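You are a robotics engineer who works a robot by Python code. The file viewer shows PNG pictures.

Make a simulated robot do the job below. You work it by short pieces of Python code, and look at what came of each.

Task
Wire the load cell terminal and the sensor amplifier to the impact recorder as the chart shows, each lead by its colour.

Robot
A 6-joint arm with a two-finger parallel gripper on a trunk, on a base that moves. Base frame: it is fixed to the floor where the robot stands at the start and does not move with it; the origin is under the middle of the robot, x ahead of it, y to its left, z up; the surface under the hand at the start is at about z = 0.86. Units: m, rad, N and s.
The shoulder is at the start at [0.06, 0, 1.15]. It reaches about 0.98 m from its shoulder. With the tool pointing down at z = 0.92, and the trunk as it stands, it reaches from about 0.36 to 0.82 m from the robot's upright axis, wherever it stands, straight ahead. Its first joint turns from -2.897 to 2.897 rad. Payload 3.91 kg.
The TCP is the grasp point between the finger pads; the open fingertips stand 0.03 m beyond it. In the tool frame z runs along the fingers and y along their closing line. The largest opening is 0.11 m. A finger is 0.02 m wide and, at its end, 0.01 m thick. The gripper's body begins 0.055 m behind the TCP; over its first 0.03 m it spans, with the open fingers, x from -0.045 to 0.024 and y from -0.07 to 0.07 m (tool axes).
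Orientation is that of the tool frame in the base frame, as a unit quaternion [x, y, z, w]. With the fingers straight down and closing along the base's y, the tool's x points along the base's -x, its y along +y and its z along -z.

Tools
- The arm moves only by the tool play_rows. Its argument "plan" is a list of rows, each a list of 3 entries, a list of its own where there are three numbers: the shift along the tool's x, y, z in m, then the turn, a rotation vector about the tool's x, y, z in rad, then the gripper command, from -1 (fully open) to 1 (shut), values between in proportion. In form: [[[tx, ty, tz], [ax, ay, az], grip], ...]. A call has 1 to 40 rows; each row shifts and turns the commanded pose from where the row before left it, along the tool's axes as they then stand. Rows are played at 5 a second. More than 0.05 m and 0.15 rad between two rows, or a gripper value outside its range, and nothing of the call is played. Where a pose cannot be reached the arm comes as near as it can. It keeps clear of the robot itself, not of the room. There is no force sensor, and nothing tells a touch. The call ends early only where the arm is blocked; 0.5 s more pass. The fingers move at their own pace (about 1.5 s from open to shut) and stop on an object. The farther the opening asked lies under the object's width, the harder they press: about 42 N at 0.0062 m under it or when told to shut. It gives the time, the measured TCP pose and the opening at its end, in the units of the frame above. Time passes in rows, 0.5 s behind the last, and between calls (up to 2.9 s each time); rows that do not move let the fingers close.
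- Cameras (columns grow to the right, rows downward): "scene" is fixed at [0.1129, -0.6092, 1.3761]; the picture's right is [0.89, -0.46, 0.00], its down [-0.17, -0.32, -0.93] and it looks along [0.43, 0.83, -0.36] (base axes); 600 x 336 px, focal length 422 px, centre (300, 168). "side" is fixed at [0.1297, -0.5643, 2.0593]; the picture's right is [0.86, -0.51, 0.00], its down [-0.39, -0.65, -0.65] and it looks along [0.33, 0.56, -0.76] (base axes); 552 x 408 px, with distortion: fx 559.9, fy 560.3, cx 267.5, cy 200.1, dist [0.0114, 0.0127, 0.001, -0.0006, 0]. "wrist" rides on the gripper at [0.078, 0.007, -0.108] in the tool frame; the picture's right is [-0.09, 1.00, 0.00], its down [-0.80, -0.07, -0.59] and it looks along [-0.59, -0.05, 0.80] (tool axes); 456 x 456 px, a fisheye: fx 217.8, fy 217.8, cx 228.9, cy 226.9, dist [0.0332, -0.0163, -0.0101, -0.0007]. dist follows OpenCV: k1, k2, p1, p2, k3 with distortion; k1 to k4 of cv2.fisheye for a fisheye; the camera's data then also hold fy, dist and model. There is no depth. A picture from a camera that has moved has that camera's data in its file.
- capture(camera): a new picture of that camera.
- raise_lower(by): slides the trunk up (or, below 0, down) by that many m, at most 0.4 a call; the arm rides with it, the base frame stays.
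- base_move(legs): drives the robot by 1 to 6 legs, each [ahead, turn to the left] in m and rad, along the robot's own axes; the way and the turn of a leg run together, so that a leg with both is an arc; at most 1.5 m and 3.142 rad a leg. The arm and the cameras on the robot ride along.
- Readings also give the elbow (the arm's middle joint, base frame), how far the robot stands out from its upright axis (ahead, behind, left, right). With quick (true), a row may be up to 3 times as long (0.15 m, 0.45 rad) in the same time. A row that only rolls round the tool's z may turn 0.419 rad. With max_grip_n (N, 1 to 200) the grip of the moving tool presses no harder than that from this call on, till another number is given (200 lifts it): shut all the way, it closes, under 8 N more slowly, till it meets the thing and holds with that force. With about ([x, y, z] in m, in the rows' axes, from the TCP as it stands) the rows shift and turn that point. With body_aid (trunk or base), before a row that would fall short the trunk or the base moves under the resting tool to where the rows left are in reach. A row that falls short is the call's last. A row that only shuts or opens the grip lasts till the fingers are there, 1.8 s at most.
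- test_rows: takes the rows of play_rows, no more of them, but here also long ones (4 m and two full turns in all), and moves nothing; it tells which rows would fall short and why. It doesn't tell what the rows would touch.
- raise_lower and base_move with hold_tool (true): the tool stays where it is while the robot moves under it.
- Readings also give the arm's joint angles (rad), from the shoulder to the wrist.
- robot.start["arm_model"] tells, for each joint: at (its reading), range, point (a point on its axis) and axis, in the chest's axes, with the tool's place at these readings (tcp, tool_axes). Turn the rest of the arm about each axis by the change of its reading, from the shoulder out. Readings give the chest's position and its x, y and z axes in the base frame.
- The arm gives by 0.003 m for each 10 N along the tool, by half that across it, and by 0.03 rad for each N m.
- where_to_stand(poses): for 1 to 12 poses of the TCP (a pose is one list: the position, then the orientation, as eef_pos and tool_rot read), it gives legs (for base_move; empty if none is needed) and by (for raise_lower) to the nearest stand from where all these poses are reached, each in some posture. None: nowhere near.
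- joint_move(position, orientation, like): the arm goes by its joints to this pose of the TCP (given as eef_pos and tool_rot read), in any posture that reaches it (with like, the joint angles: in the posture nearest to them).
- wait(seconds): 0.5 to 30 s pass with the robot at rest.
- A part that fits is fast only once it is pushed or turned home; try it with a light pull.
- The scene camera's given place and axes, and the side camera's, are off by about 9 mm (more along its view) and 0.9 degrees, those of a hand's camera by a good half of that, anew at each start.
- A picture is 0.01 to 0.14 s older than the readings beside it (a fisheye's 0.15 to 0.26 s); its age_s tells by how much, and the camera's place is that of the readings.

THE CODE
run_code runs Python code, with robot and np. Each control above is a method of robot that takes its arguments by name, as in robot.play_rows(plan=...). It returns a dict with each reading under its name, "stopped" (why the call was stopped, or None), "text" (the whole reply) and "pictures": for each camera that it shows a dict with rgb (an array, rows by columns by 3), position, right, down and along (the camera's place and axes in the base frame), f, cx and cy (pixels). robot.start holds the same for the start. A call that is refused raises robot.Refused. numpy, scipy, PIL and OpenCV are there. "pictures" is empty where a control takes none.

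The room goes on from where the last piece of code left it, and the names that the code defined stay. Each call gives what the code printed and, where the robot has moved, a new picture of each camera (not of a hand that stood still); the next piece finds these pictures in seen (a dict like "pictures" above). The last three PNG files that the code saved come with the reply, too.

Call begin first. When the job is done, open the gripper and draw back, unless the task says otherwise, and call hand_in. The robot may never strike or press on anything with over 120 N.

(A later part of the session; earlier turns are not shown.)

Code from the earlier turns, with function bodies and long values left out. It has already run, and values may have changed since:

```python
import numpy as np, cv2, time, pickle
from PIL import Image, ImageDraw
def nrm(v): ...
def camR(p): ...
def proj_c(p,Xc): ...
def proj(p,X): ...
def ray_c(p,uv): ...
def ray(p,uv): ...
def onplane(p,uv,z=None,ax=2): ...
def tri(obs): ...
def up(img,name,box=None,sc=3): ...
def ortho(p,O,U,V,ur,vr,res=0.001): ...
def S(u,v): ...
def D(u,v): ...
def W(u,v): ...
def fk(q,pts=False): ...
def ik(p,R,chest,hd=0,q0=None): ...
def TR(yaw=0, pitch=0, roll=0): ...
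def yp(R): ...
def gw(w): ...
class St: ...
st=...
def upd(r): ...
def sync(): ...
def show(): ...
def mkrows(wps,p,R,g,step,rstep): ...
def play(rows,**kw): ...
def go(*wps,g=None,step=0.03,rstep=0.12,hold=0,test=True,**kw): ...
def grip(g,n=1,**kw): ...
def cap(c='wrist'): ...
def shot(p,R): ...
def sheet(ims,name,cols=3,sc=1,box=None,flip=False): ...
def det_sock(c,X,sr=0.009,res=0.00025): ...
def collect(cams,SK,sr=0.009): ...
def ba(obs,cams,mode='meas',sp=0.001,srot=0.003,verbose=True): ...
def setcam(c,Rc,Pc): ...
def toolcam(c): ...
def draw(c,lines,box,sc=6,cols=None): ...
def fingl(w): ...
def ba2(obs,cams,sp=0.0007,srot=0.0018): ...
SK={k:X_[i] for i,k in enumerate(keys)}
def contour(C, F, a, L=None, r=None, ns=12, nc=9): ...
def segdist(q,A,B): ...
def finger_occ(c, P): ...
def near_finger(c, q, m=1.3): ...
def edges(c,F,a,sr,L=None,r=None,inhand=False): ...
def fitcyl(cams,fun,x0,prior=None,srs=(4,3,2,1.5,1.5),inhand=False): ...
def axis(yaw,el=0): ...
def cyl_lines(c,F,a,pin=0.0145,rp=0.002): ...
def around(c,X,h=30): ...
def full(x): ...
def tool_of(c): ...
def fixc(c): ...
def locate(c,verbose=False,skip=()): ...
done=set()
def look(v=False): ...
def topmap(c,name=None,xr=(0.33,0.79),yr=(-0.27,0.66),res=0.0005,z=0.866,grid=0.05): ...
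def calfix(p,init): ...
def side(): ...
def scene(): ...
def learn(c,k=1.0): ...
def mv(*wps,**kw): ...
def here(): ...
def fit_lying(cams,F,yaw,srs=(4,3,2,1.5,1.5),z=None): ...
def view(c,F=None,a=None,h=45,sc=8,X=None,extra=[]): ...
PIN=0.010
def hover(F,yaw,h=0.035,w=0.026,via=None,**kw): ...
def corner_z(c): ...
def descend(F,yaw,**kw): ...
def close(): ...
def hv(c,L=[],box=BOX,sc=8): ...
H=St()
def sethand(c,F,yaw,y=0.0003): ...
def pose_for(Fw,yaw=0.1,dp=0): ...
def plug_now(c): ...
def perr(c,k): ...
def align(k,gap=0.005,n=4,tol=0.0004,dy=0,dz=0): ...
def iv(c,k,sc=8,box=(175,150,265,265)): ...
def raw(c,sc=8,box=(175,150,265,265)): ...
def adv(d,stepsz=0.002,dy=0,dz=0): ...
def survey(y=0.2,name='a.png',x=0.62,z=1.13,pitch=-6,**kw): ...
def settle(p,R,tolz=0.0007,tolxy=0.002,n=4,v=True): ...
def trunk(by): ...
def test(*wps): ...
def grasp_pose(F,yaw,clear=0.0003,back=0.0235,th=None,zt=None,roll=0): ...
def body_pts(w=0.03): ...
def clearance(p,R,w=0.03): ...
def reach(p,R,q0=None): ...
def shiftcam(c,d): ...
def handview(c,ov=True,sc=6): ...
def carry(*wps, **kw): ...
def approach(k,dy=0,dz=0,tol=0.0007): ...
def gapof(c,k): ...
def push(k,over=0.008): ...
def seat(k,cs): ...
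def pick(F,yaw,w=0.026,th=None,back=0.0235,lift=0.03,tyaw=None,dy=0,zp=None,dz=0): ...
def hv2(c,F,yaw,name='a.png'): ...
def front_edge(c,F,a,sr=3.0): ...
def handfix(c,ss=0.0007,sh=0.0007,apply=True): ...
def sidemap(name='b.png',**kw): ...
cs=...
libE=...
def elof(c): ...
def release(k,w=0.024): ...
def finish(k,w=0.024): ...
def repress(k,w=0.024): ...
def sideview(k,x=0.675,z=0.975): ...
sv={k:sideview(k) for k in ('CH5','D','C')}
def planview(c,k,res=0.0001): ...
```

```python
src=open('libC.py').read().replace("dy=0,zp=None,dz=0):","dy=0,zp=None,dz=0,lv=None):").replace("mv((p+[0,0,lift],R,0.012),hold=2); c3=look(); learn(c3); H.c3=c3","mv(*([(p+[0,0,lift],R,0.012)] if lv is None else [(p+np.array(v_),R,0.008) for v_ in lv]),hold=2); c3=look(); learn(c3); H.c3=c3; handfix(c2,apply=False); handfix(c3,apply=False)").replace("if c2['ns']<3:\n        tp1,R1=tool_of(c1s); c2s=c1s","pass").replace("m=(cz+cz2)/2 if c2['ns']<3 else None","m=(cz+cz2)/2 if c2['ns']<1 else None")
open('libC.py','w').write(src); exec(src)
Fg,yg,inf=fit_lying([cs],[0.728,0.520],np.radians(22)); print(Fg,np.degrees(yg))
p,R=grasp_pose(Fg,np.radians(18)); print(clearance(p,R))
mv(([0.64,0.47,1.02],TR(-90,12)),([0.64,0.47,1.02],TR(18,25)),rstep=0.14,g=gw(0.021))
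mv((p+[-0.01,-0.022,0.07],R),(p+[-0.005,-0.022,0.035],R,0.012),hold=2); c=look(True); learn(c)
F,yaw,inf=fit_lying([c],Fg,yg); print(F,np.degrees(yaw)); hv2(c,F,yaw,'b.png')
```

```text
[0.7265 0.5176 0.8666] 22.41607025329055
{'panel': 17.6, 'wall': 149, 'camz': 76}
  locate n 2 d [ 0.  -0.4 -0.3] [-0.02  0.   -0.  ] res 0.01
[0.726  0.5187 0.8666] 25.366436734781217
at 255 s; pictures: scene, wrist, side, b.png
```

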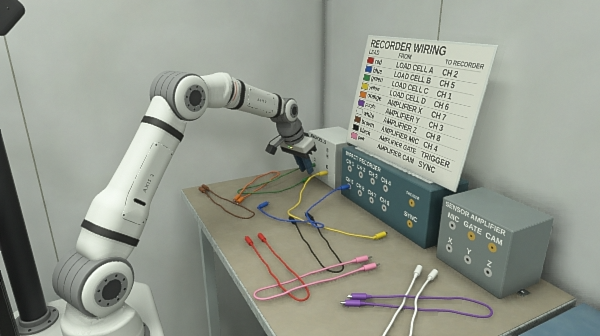

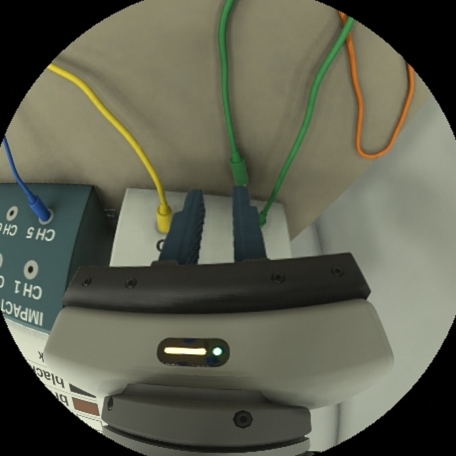

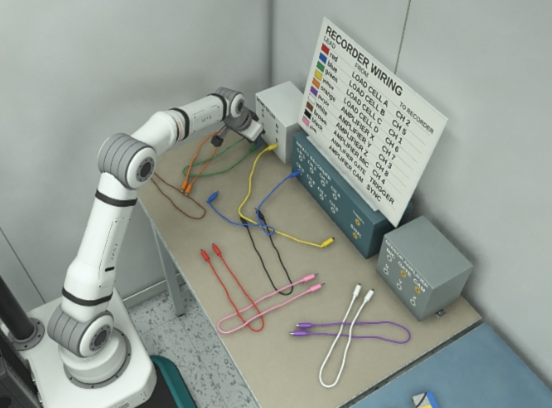

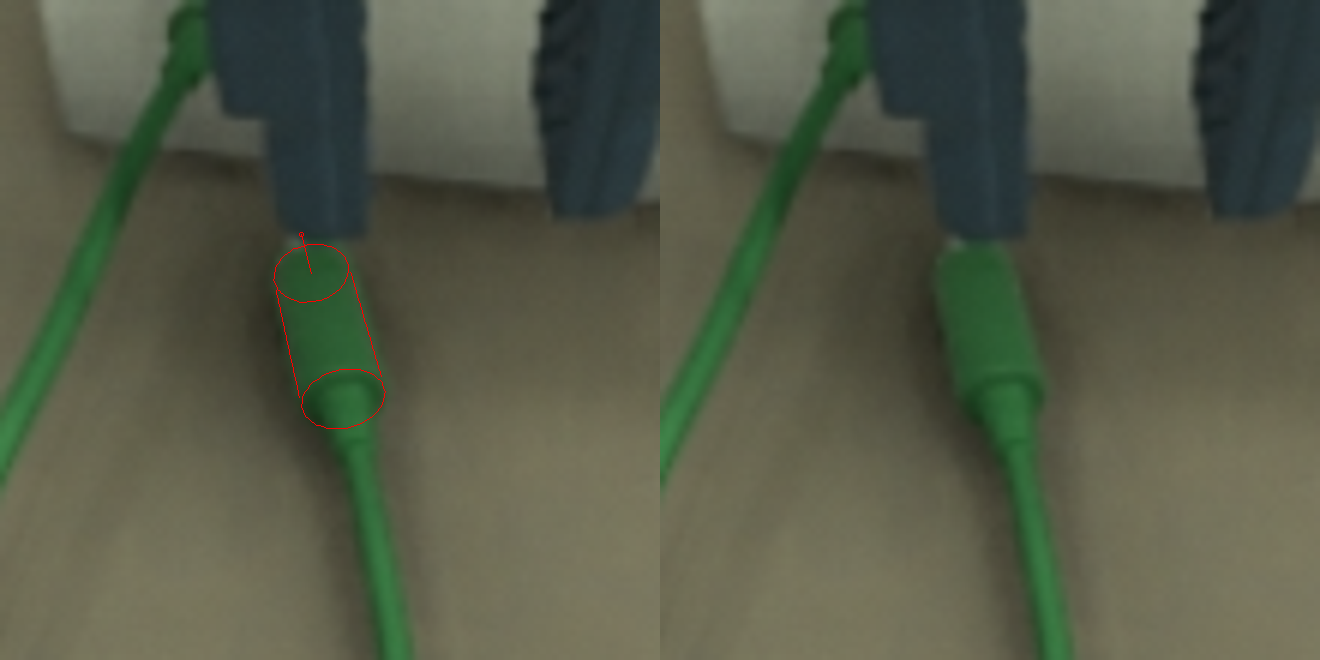

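```python
p,R=grasp_pose(F,np.radians(22)); mv((p+[-0.003,-0.02,0.02],R,0.01),hold=1)
pick(F,yaw,w=0.021,tyaw=np.radians(22),lv=[(-0.008,-0.018,0.018),(-0.015,-0.02,0.04)])
```

```text
pre [-0.1 -1.3  5.9] ns 0
down [-0.1  1.1  0.1] corner 0.1
width 0.0106
corner -0.0
refit [0.5 0.8 0. ] 2.9 30
handfix edge px 0.1 grad 33 ds,dh mm [0.04 0.06]
handfix edge px 0.5 grad 60 ds,dh mm [0.18 0.3 ]
hand [-0.0142  0.0001  0.0353] 24.89 w 0.0106
at 261 s; pictures: scene, wrist, side, a.png
```

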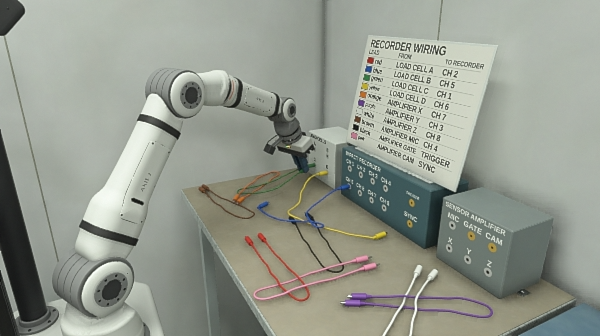

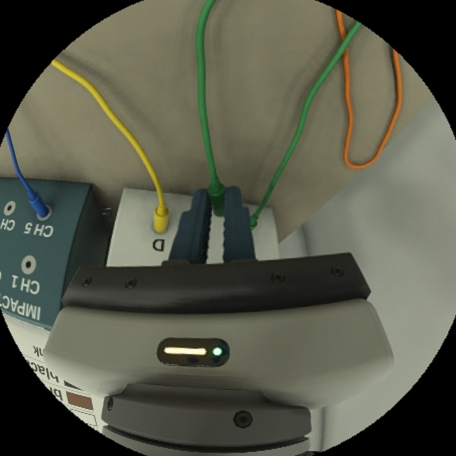

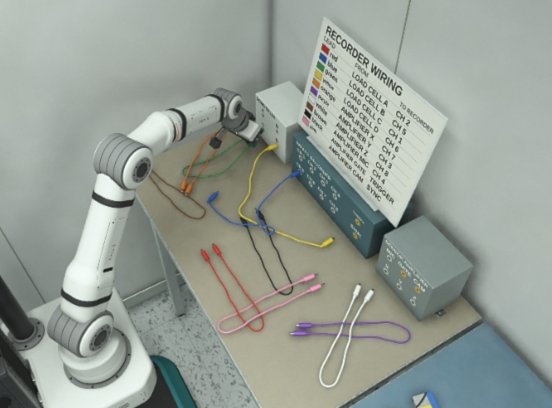

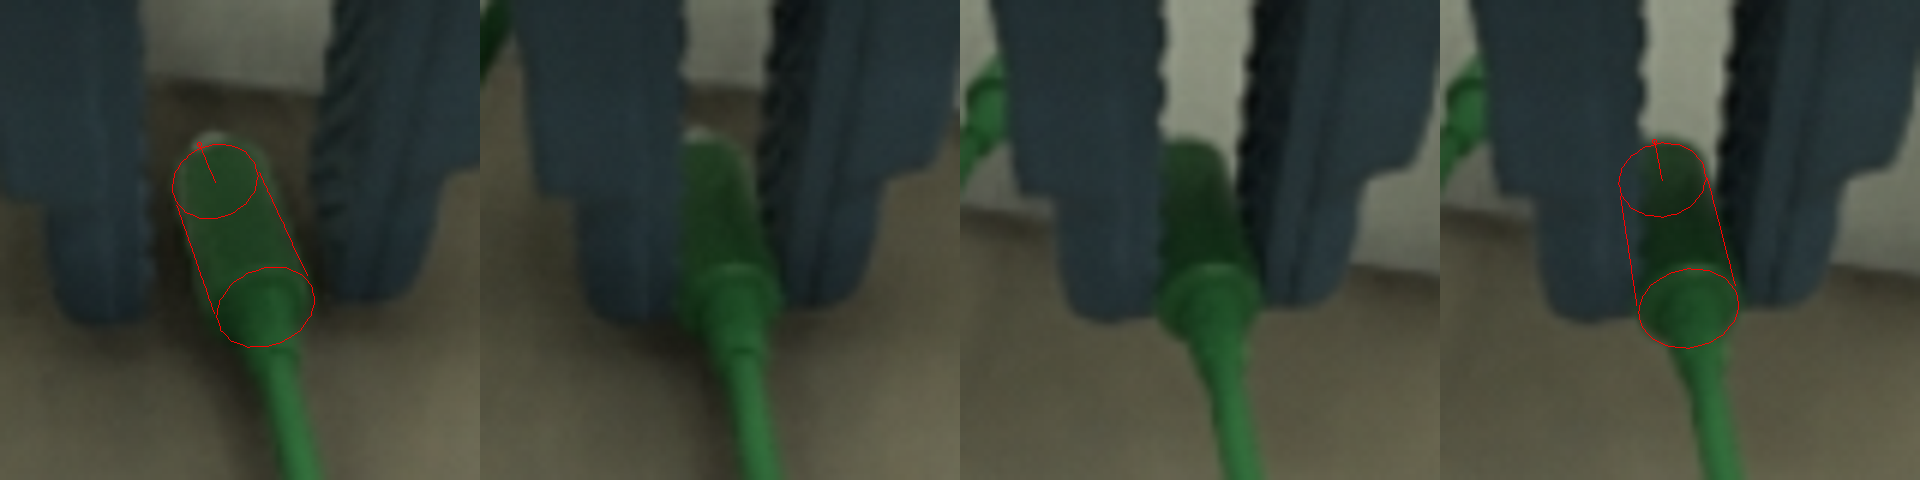

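```python
handfix(H.c3)
carry(([0.705,0.49,0.965],10),([0.715,0.40,0.975],0),([0.715,0.33,0.965],0),step=0.015,hold=1)
c=approach('CH1')
sheet([handview(H.first,sc=8),raw(c),iv(c,'CH1')],'a.png',3,0.7)
```

```text
handfix edge px 0.5 grad 60 ds,dh mm [0.18 0.3 ]
   tip-socket mm [-19.7  -0.3  -1.7] front gap 29.7 yaw,el [ 0.4  -0.06] ns 9
   tip-socket mm [-11.7   0.2  -0.3] front gap 21.7 yaw,el [-0.11  0.03] ns 9
   tip-socket mm [-7.1 -1.  -0.2] front gap 17.1 yaw,el [-0.12 -0.25] ns 10
   tip-socket mm [-2.4  0.1  0.8] front gap 12.4 yaw,el [0.37 0.23] ns 10
   tip-socket mm [-1.3 -0.4  0.1] front gap 11.3 yaw,el [0.01 0.06] ns 10
at 269 s; pictures: scene, wrist, side, a.png
```

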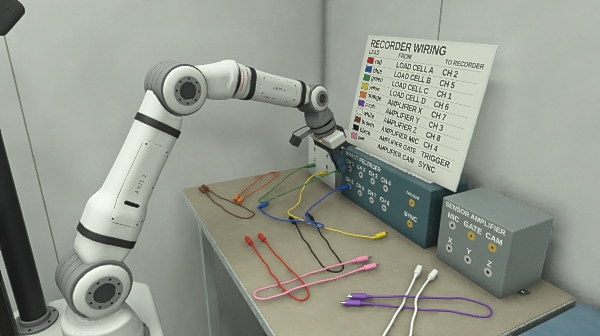

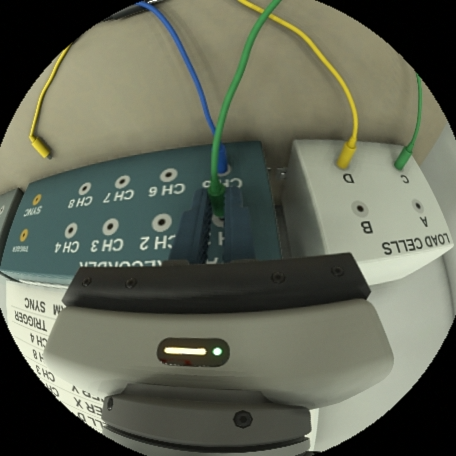

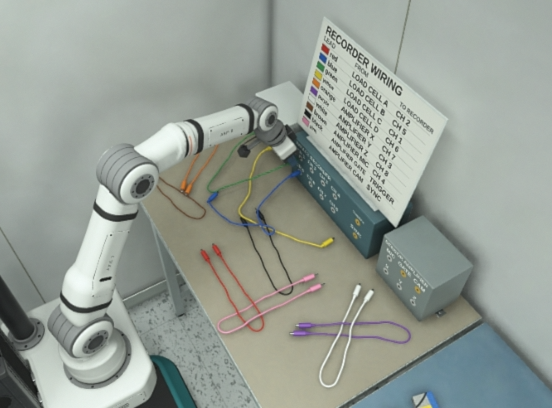

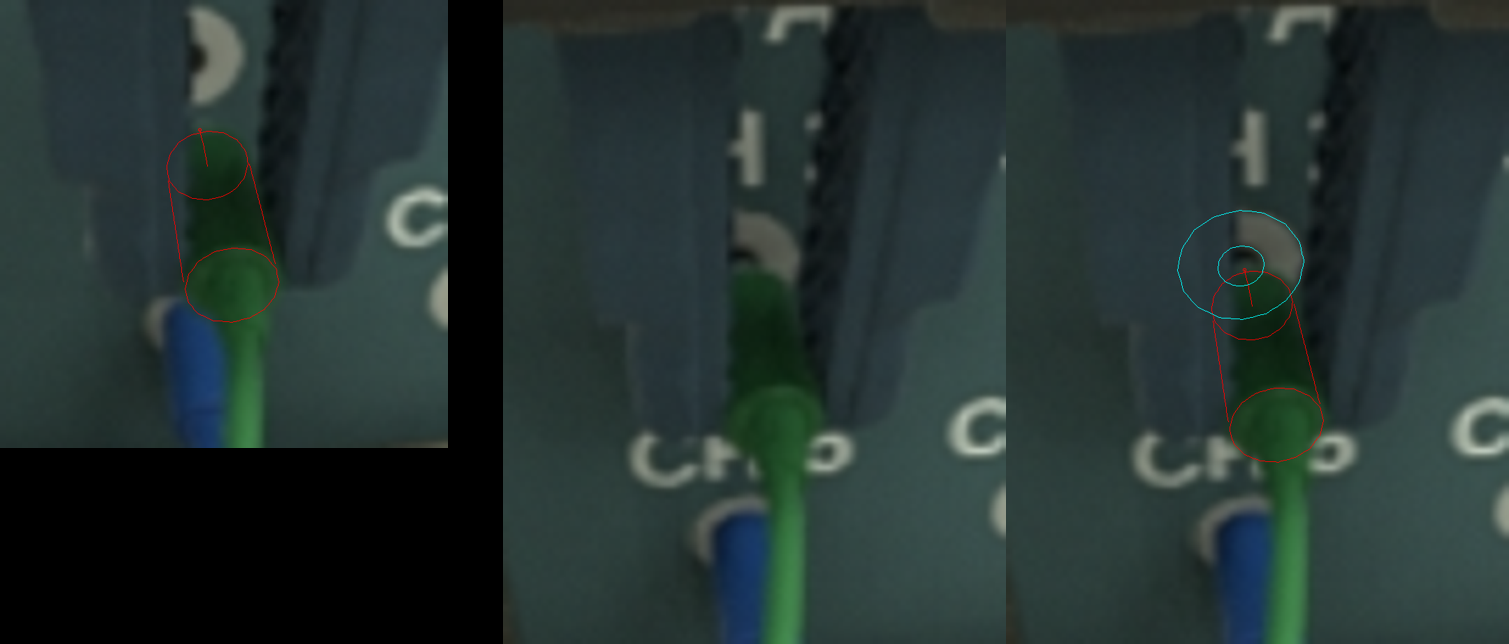

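```python
libF=r'''
def push(k,elmax=-1.25):
    c=H.last; g0=gapof(c,k); x0=st.cp[0]; H.x0=x0; H.g0=g0; L=[c]; el0=elof(c)
    def step(d):
        c=adv(d); F,a=plug_now(c); e=(F+a*PIN-SK[k])*1000
        print('  cmd %.1f depth %.1f gap %.1f y %.1f z %.1f el %.2f'%((st.cp[0]-x0)*1000,e[0],gapof(c,k)*1000,e[1],e[2],elof(c))); L.append(c); return c
    c=step(g0-PIN+0.004); c=step(0.004)
    if PIN-gapof(c,k)<0.0018:
        c=step(0.002)
        if PIN-gapof(c,k)<0.0025:
            print('BLOCKED'); sheet([iv(x,k,5) for x in L[:4]]+[raw(x,5) for x in L[:4]],'b.png',4); H.last=adv(x0-0.002-st.cp[0]); return False
    c=step(max(gapof(c,k),0.001)+0.001)
    for i in range(5):
        g1=gapof(c,k); c=step(0.002); g2=gapof(c,k)
        if (g1-g2<0.0005 and elof(c)<elmax) or elof(c)<-2.0: break
    H.g2=g2; print('home gap',round(g2*1000,1),'w',st.r['gripper_width'])
    S_=[L[0],L[1],L[2],L[-1]]; sheet([iv(x,k,4) for x in S_]+[raw(x,4) for x in S_],'b.png',4)
    return abs(g2)<0.0022
'''
open('libF.py','w').write(libF); exec(libF)
if push('CH1'):
    c=finish('CH1')
    cs=survey(0.36,x=0.60,z=1.06,xr=(0.40,0.79),yr=(0.05,0.66),res=0.0004)
```

```text
cmd 5.3 depth 1.8 gap 8.2 y 0.2 z 0.3 el -0.06
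  cmd 9.3 depth 4.3 gap 5.7 y 0.2 z 0.3 el -0.23
  cmd 16.0 depth 9.6 gap 0.4 y 0.2 z 0.2 el -0.57
  cmd 18.0 depth 10.5 gap -0.5 y 0.2 z 0.1 el -0.59
  cmd 20.0 depth 10.6 gap -0.6 y 0.2 z 0.1 el -0.82
  cmd 22.0 depth 10.7 gap -0.7 y 0.2 z -0.0 el -1.13
  cmd 24.0 depth 10.7 gap -0.7 y 0.2 z -0.2 el -1.54
home gap -0.7 w 0.0106
pull: moved -0.2 el -0.06
re-press -0.3 el -1.53
relax -0.3 el -0.85
seat offset mm 0.6 63
at 281 s; pictures: scene, wrist, side, b.png, c.png, a.png
```

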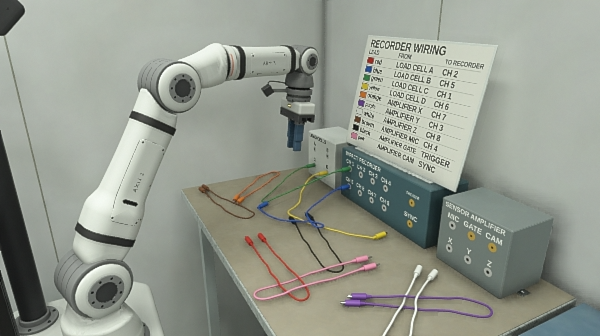

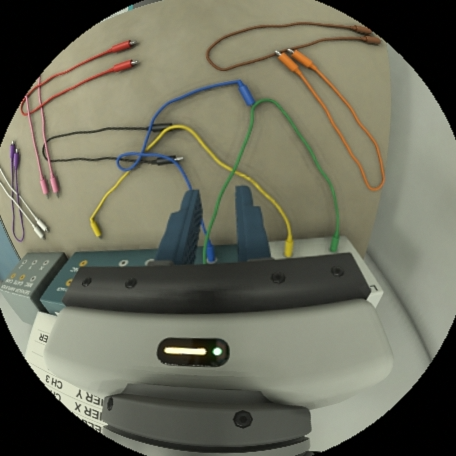

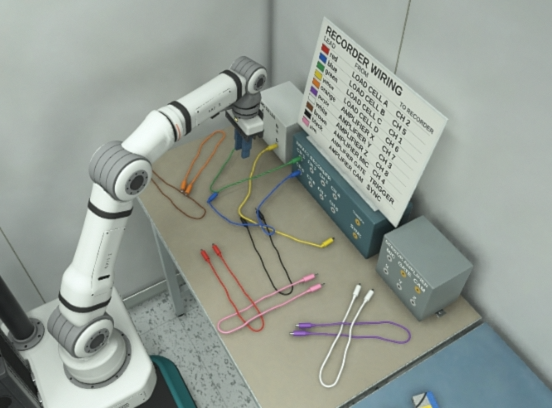

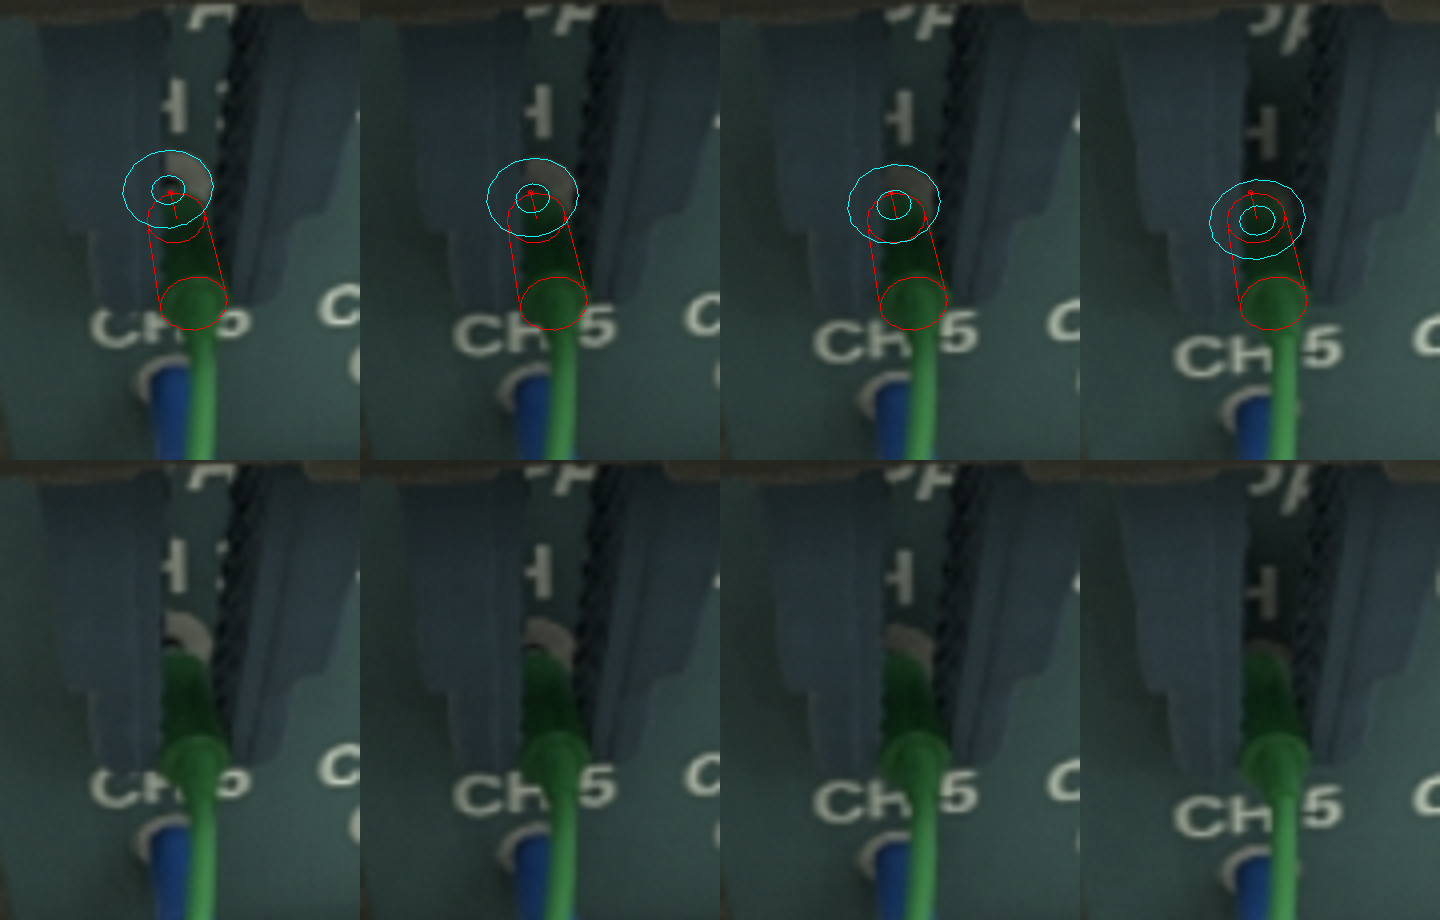

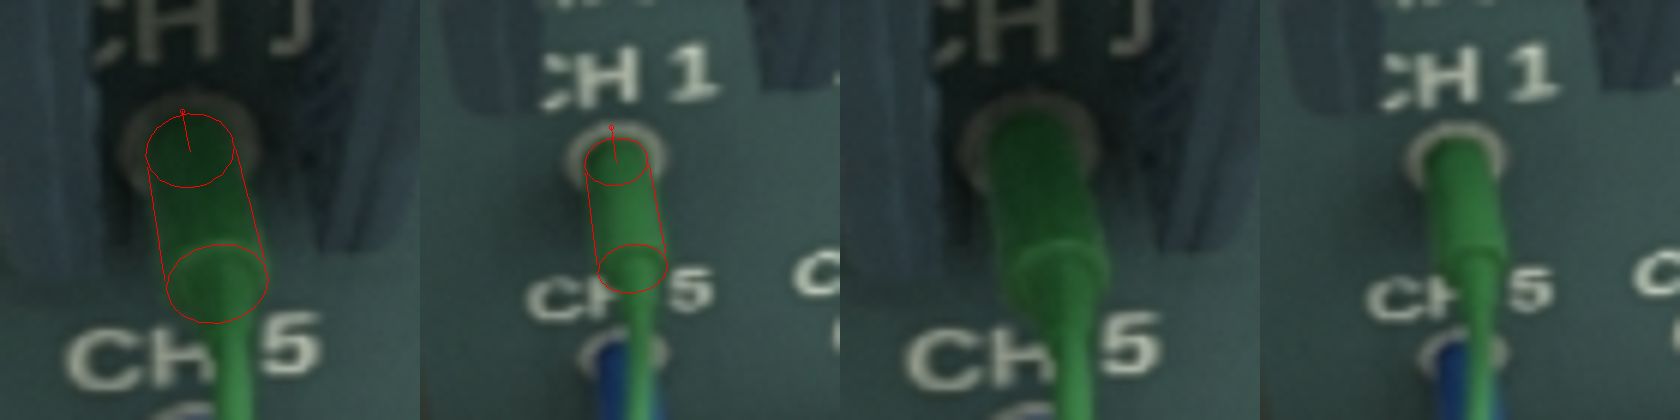

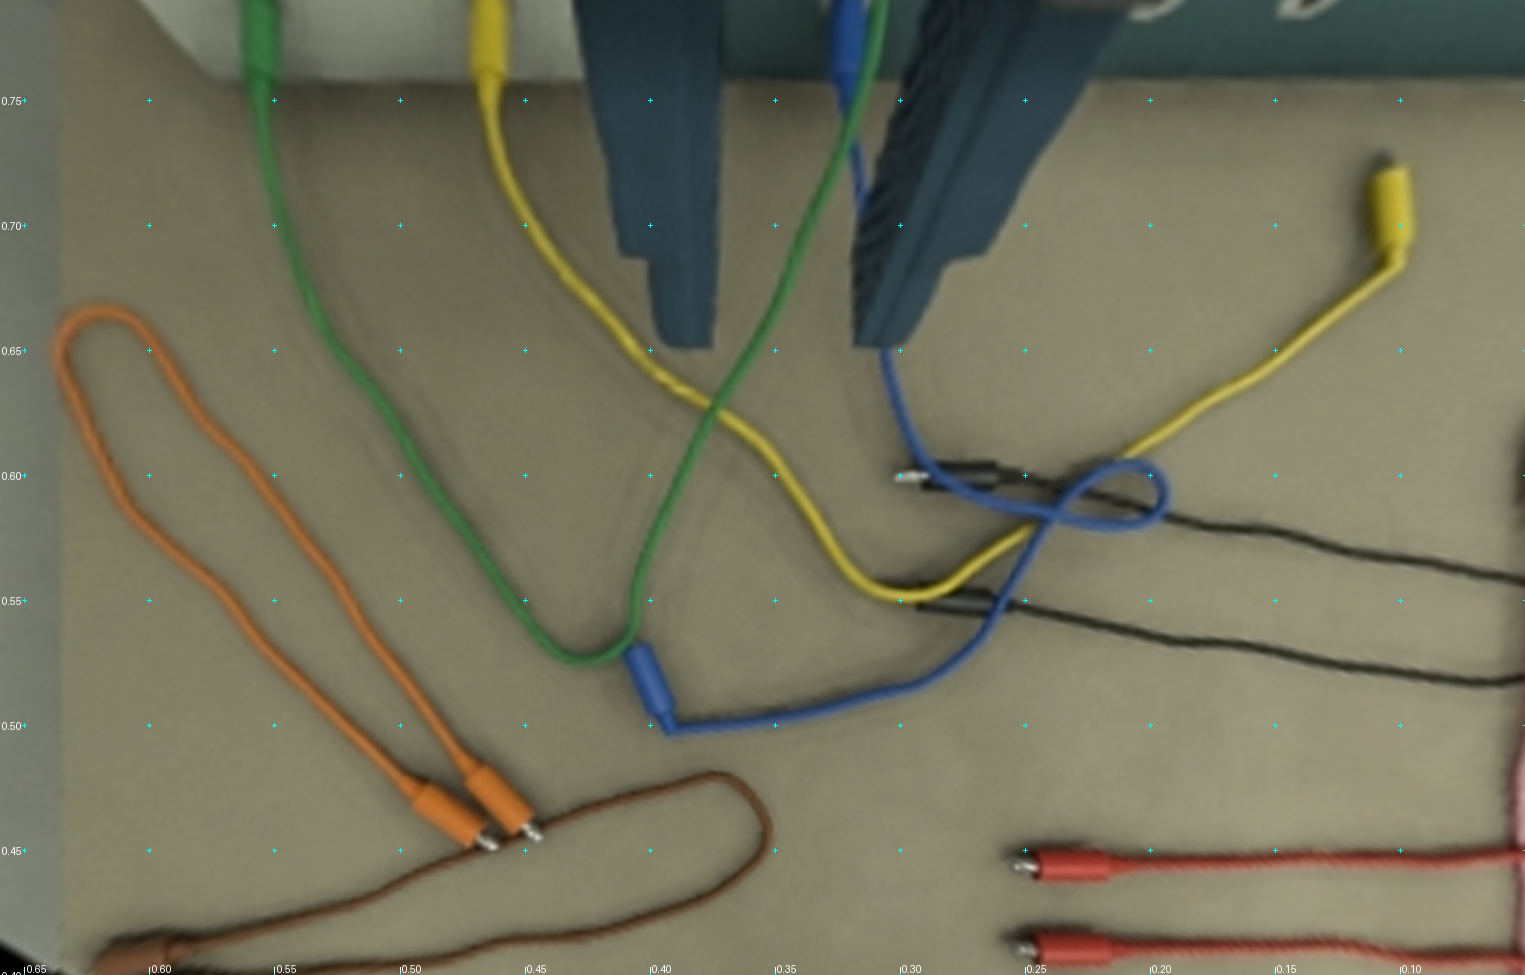

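```python
src=open('libE.py').read().replace("c=adv(xn+0.004-st.cp[0],0.003)","c=adv(xn+0.0012-st.cp[0],0.003)").replace("(0.15-e)/0.16","(0.3-e)/0.16"); open('libE.py','w').write(src); exec(src)
c,F,yaw=hover([0.531,0.406],np.radians(24),w=0.022,via=[([0.52,0.40,1.0],TR(24,25))]); hv2(c,F,yaw,'b.png')
```

```text
locate n 1 d [0.3 0.5 0. ] [ 0.   -0.    0.07] res 0.01
plug [0.5302 0.4067 0.8666] 25.2 n 37 med 0.16 shift [-0.8  0.7  0. ]
at 283 s; pictures: scene, wrist, side, b.png
```

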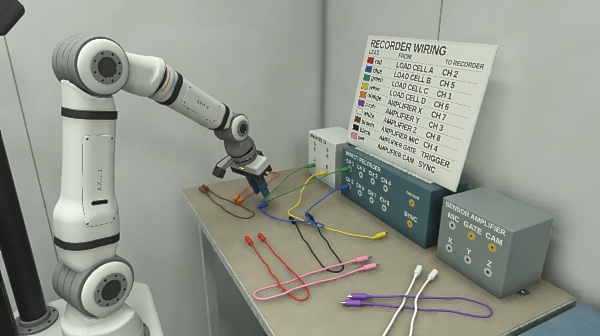

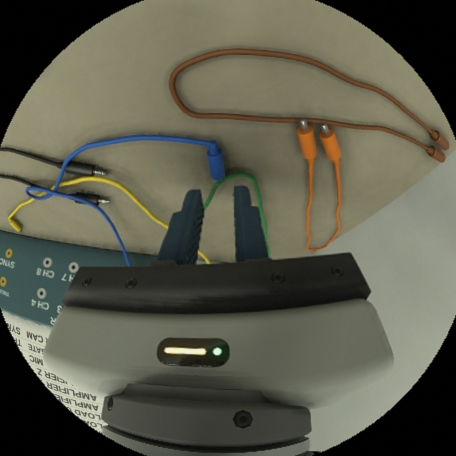

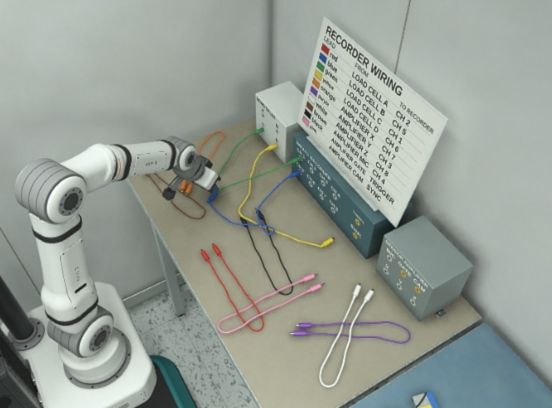

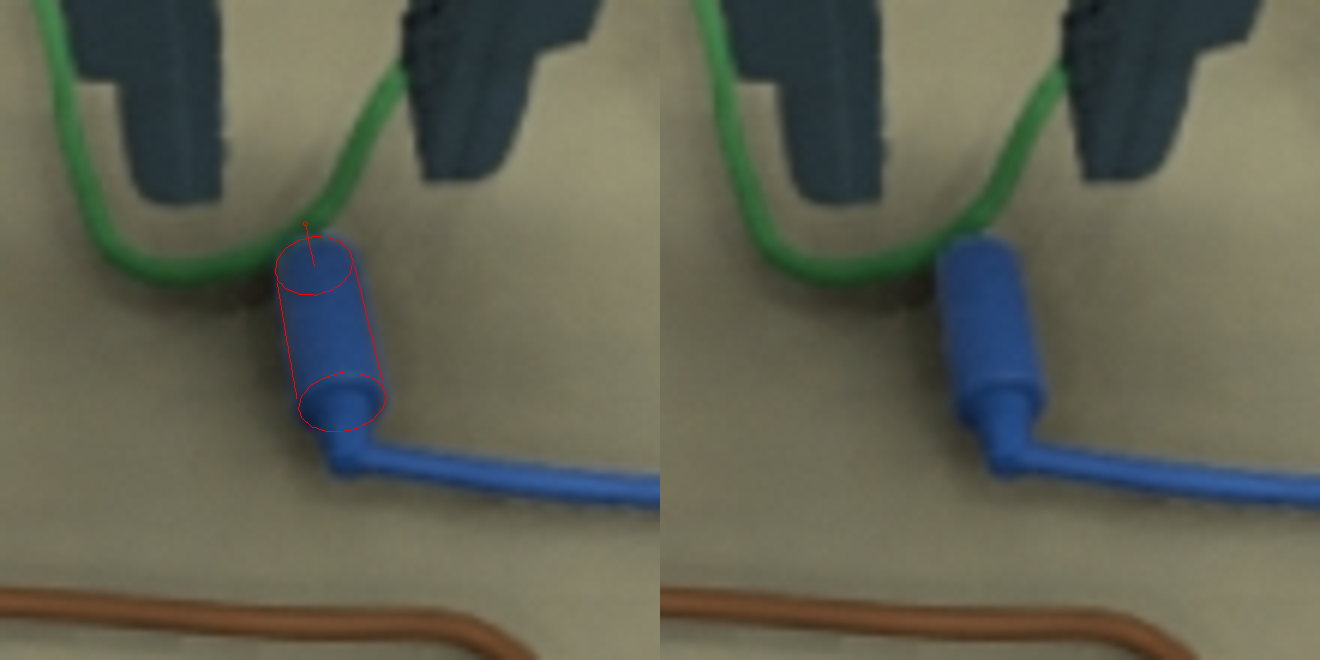

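```python
a=axis(yaw)
pick(F,yaw,w=0.022,back=0.0245,lv=[tuple(-a*0.016+[0,0,0.004]),tuple(-a*0.02+[0,0,0.04])])
```

```text
pre [ 1.4 -0.1  7.1] ns 1
down [-0.5  0.4  0.3] corner 0.4
width 0.0109
  locate n 1 d [0.1 0.2 0.2] [-0.02 -0.02  0.03] res 0.0
corner -0.1
refit [2.1 1.3 0. ] 1.0 35
handfix edge px 0.8 grad 20 ds,dh mm [0.28 0.49]
handfix edge px 0.0 grad 66 ds,dh mm [0. 0.]
hand [-0.0169  0.0001  0.0365] 25.14 w 0.0109
at 289 s; pictures: scene, wrist, side, a.png
```

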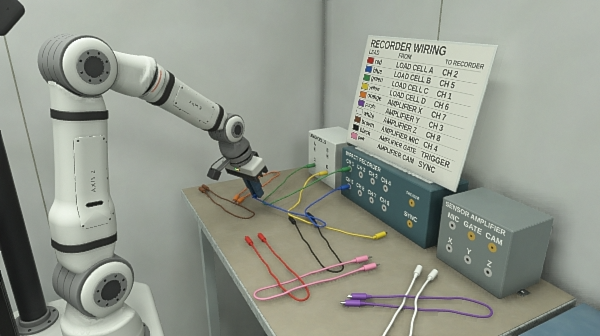

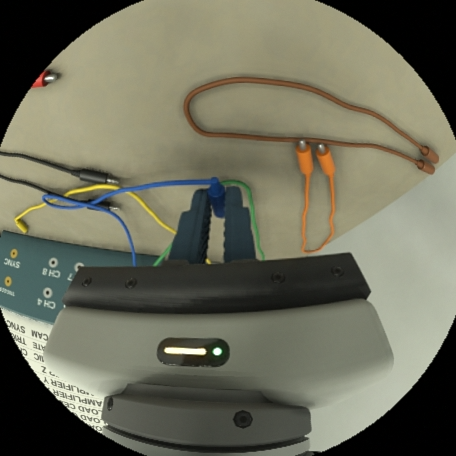

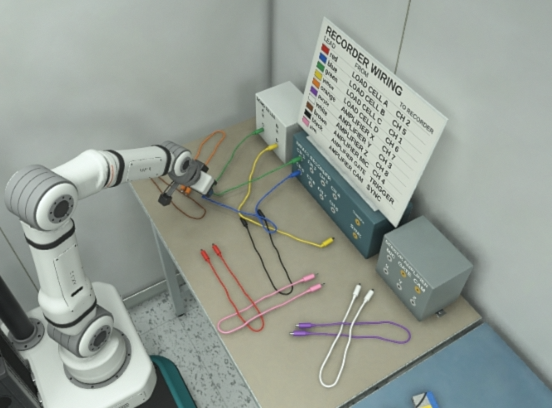

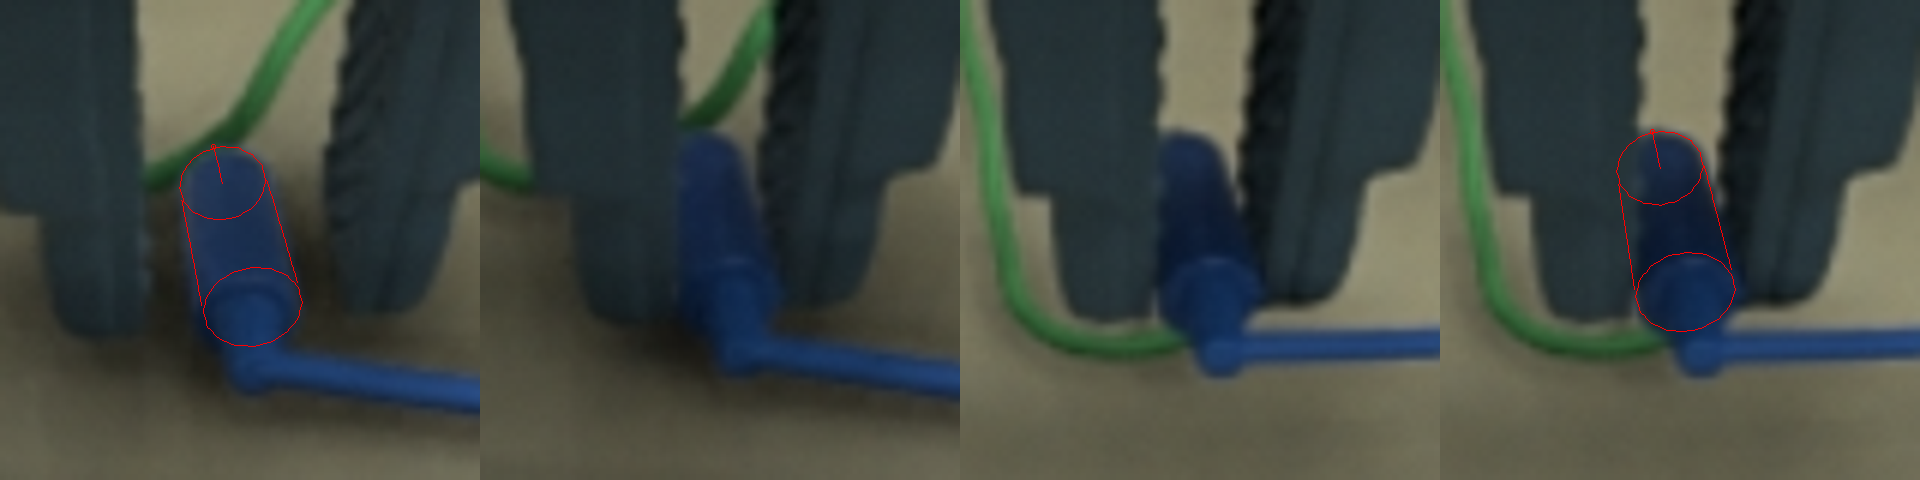

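```python
carry(([0.52,0.44,0.98],20),([0.57,0.54,1.0],10),([0.66,0.52,1.0],0),([0.705,0.455,0.965],0),step=0.02,hold=1)
c=approach('B')
sheet([handview(H.first,sc=8),raw(c),iv(c,'B')],'a.png',3,0.7)
```

```text
tip-socket mm [-19.1  -0.   -1.8] front gap 29.1 yaw,el [ 0.29 -0.04] ns 7
   tip-socket mm [-13.    0.4  -0.7] front gap 23.0 yaw,el [0.17 0.18] ns 6
   tip-socket mm [-6.7 -0.4  0.9] front gap 16.7 yaw,el [-0.15 -0.2 ] ns 7
   tip-socket mm [-1.9  0.5  0.4] front gap 11.9 yaw,el [-0.15 -0.08] ns 7
at 298 s; pictures: scene, wrist, side, a.png
```

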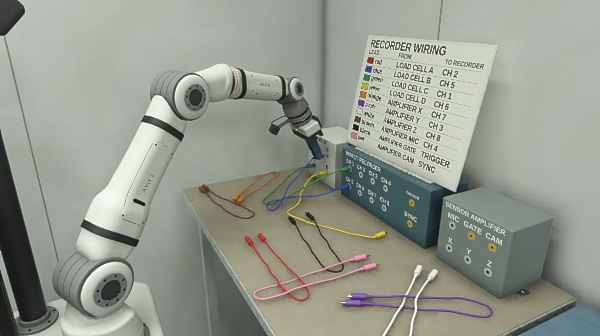

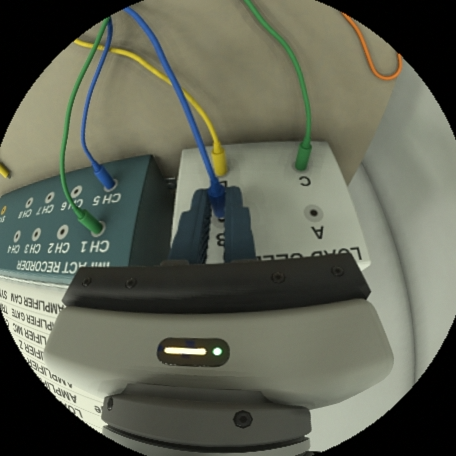

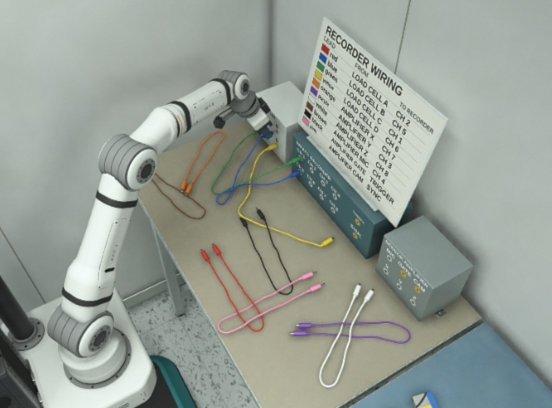

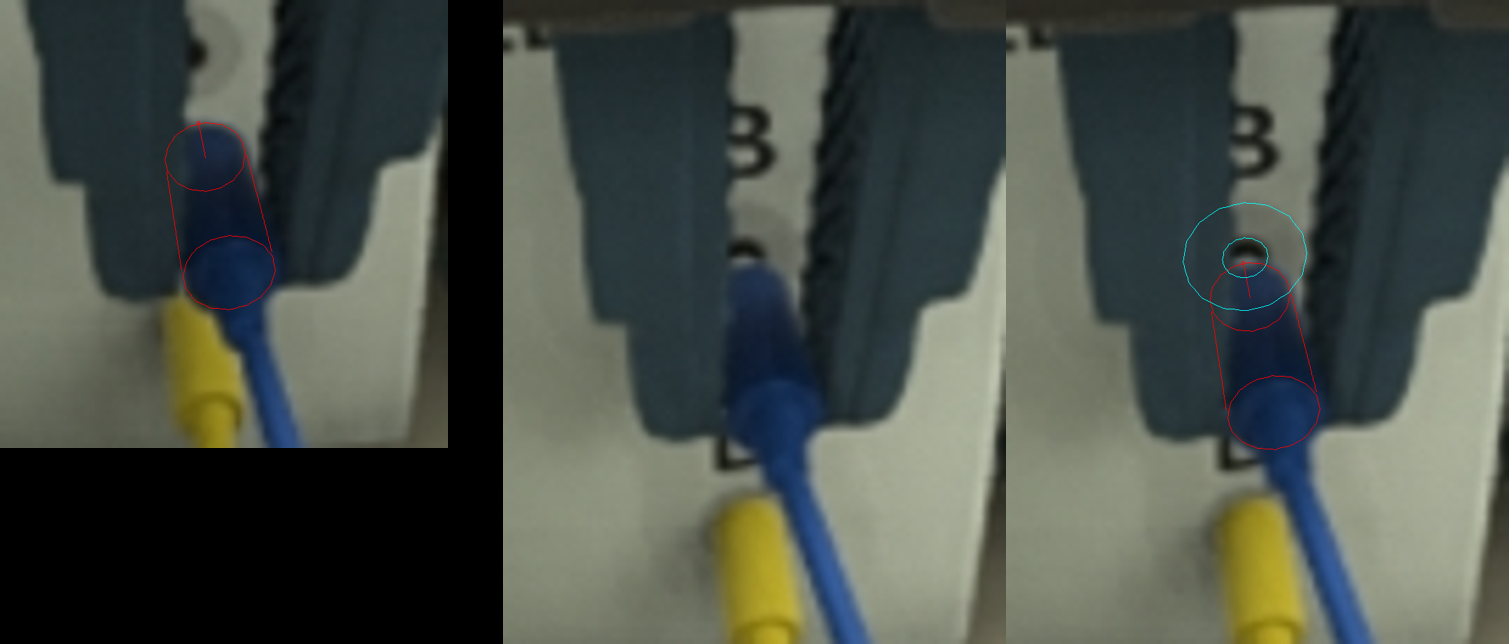

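```python
if push('B'):
    c=finish('B')
    cs=survey(0.22,x=0.60,z=1.06,xr=(0.38,0.79),yr=(-0.1,0.56),res=0.0004)
```

```text
cmd 5.9 depth 3.4 gap 6.6 y 0.7 z -0.2 el -0.08
  cmd 9.9 depth 5.6 gap 4.4 y -0.0 z -0.6 el -0.24
  cmd 15.4 depth 8.0 gap 2.0 y 0.1 z -0.7 el -0.37
  cmd 17.4 depth 9.8 gap 0.2 y 0.2 z -0.9 el -0.55
  cmd 19.4 depth 11.8 gap -1.8 y 0.2 z -0.8 el -0.42
  cmd 21.4 depth 13.0 gap -3.0 y 0.2 z -0.9 el -0.57
  cmd 23.4 depth 13.0 gap -3.0 y 0.2 z -0.9 el -0.80
  cmd 25.4 depth 13.0 gap -3.0 y 0.2 z -1.0 el -1.26
home gap -3.0 w 0.0109
at 304 s; pictures: scene, wrist, side, b.png
```

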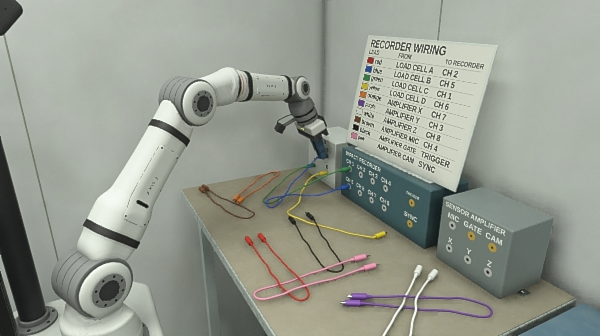

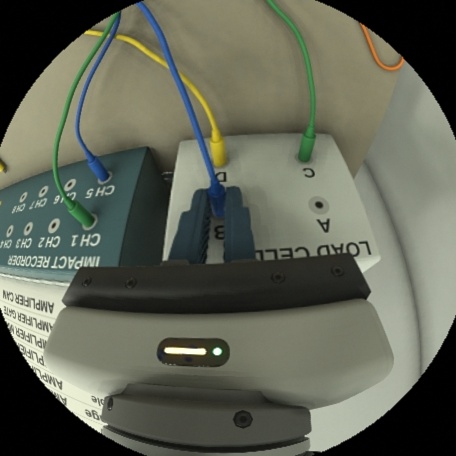

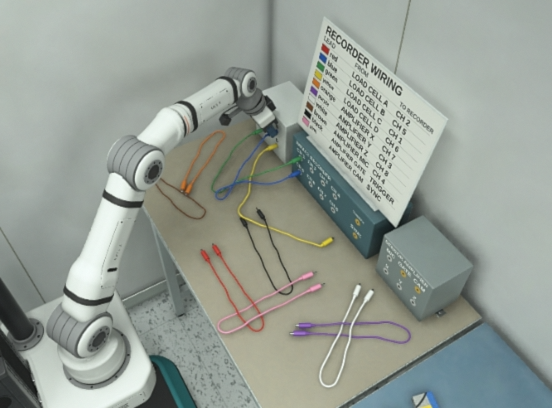

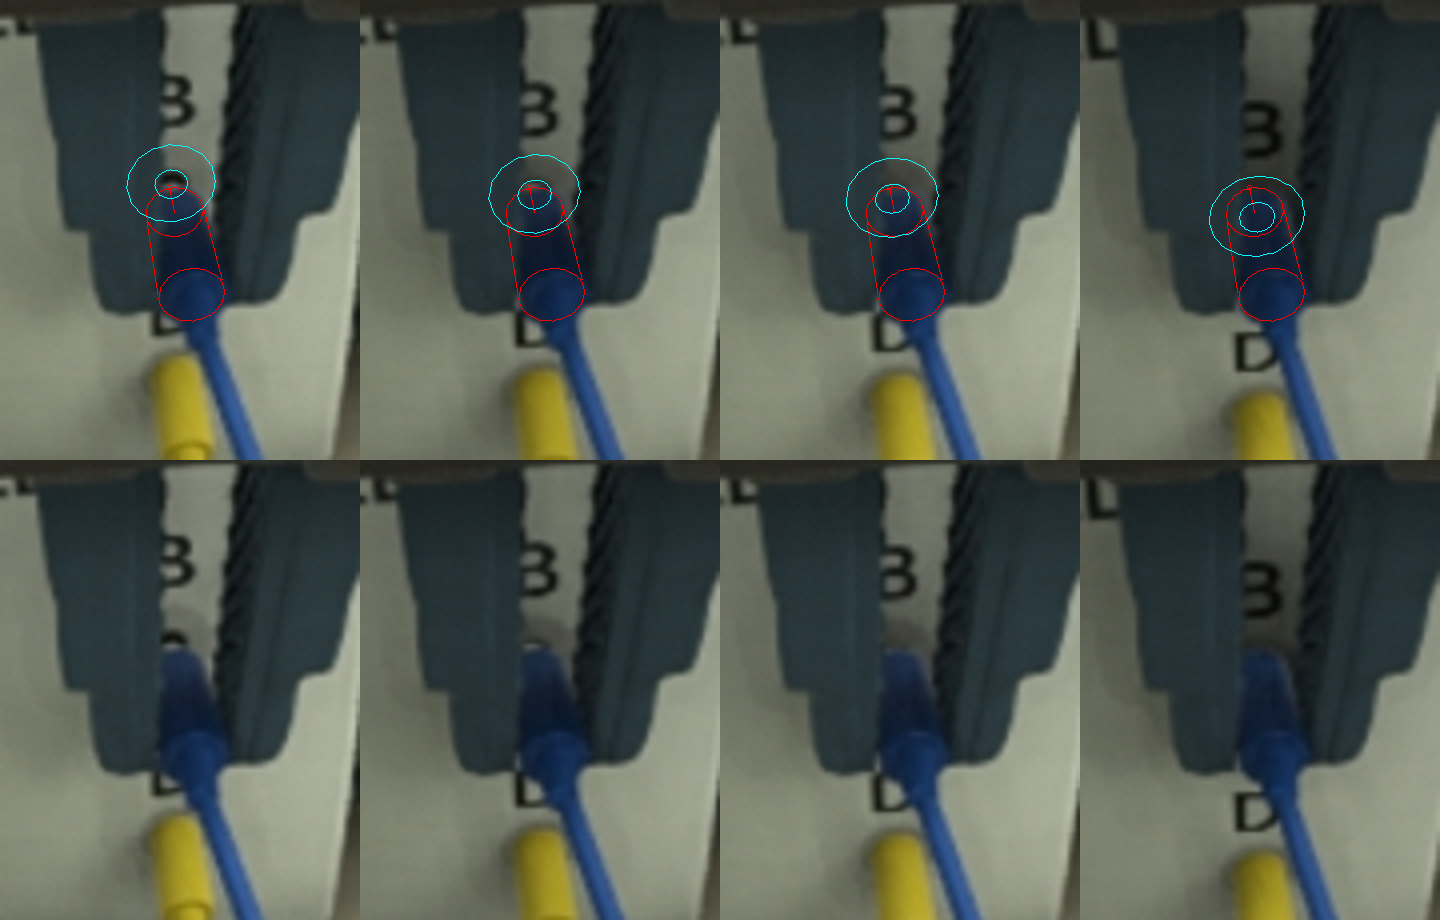

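```python
c=finish('B')
cs=survey(0.22,x=0.60,z=1.06,xr=(0.38,0.79),yr=(-0.1,0.56),res=0.0004)
```

```text
pull: moved 0.1 el -0.01
re-press -0.0 el -1.31
relax 0.0 el 0.01
seat offset mm 0.51 75
at 313 s; pictures: scene, wrist, side, c.png, a.png
```

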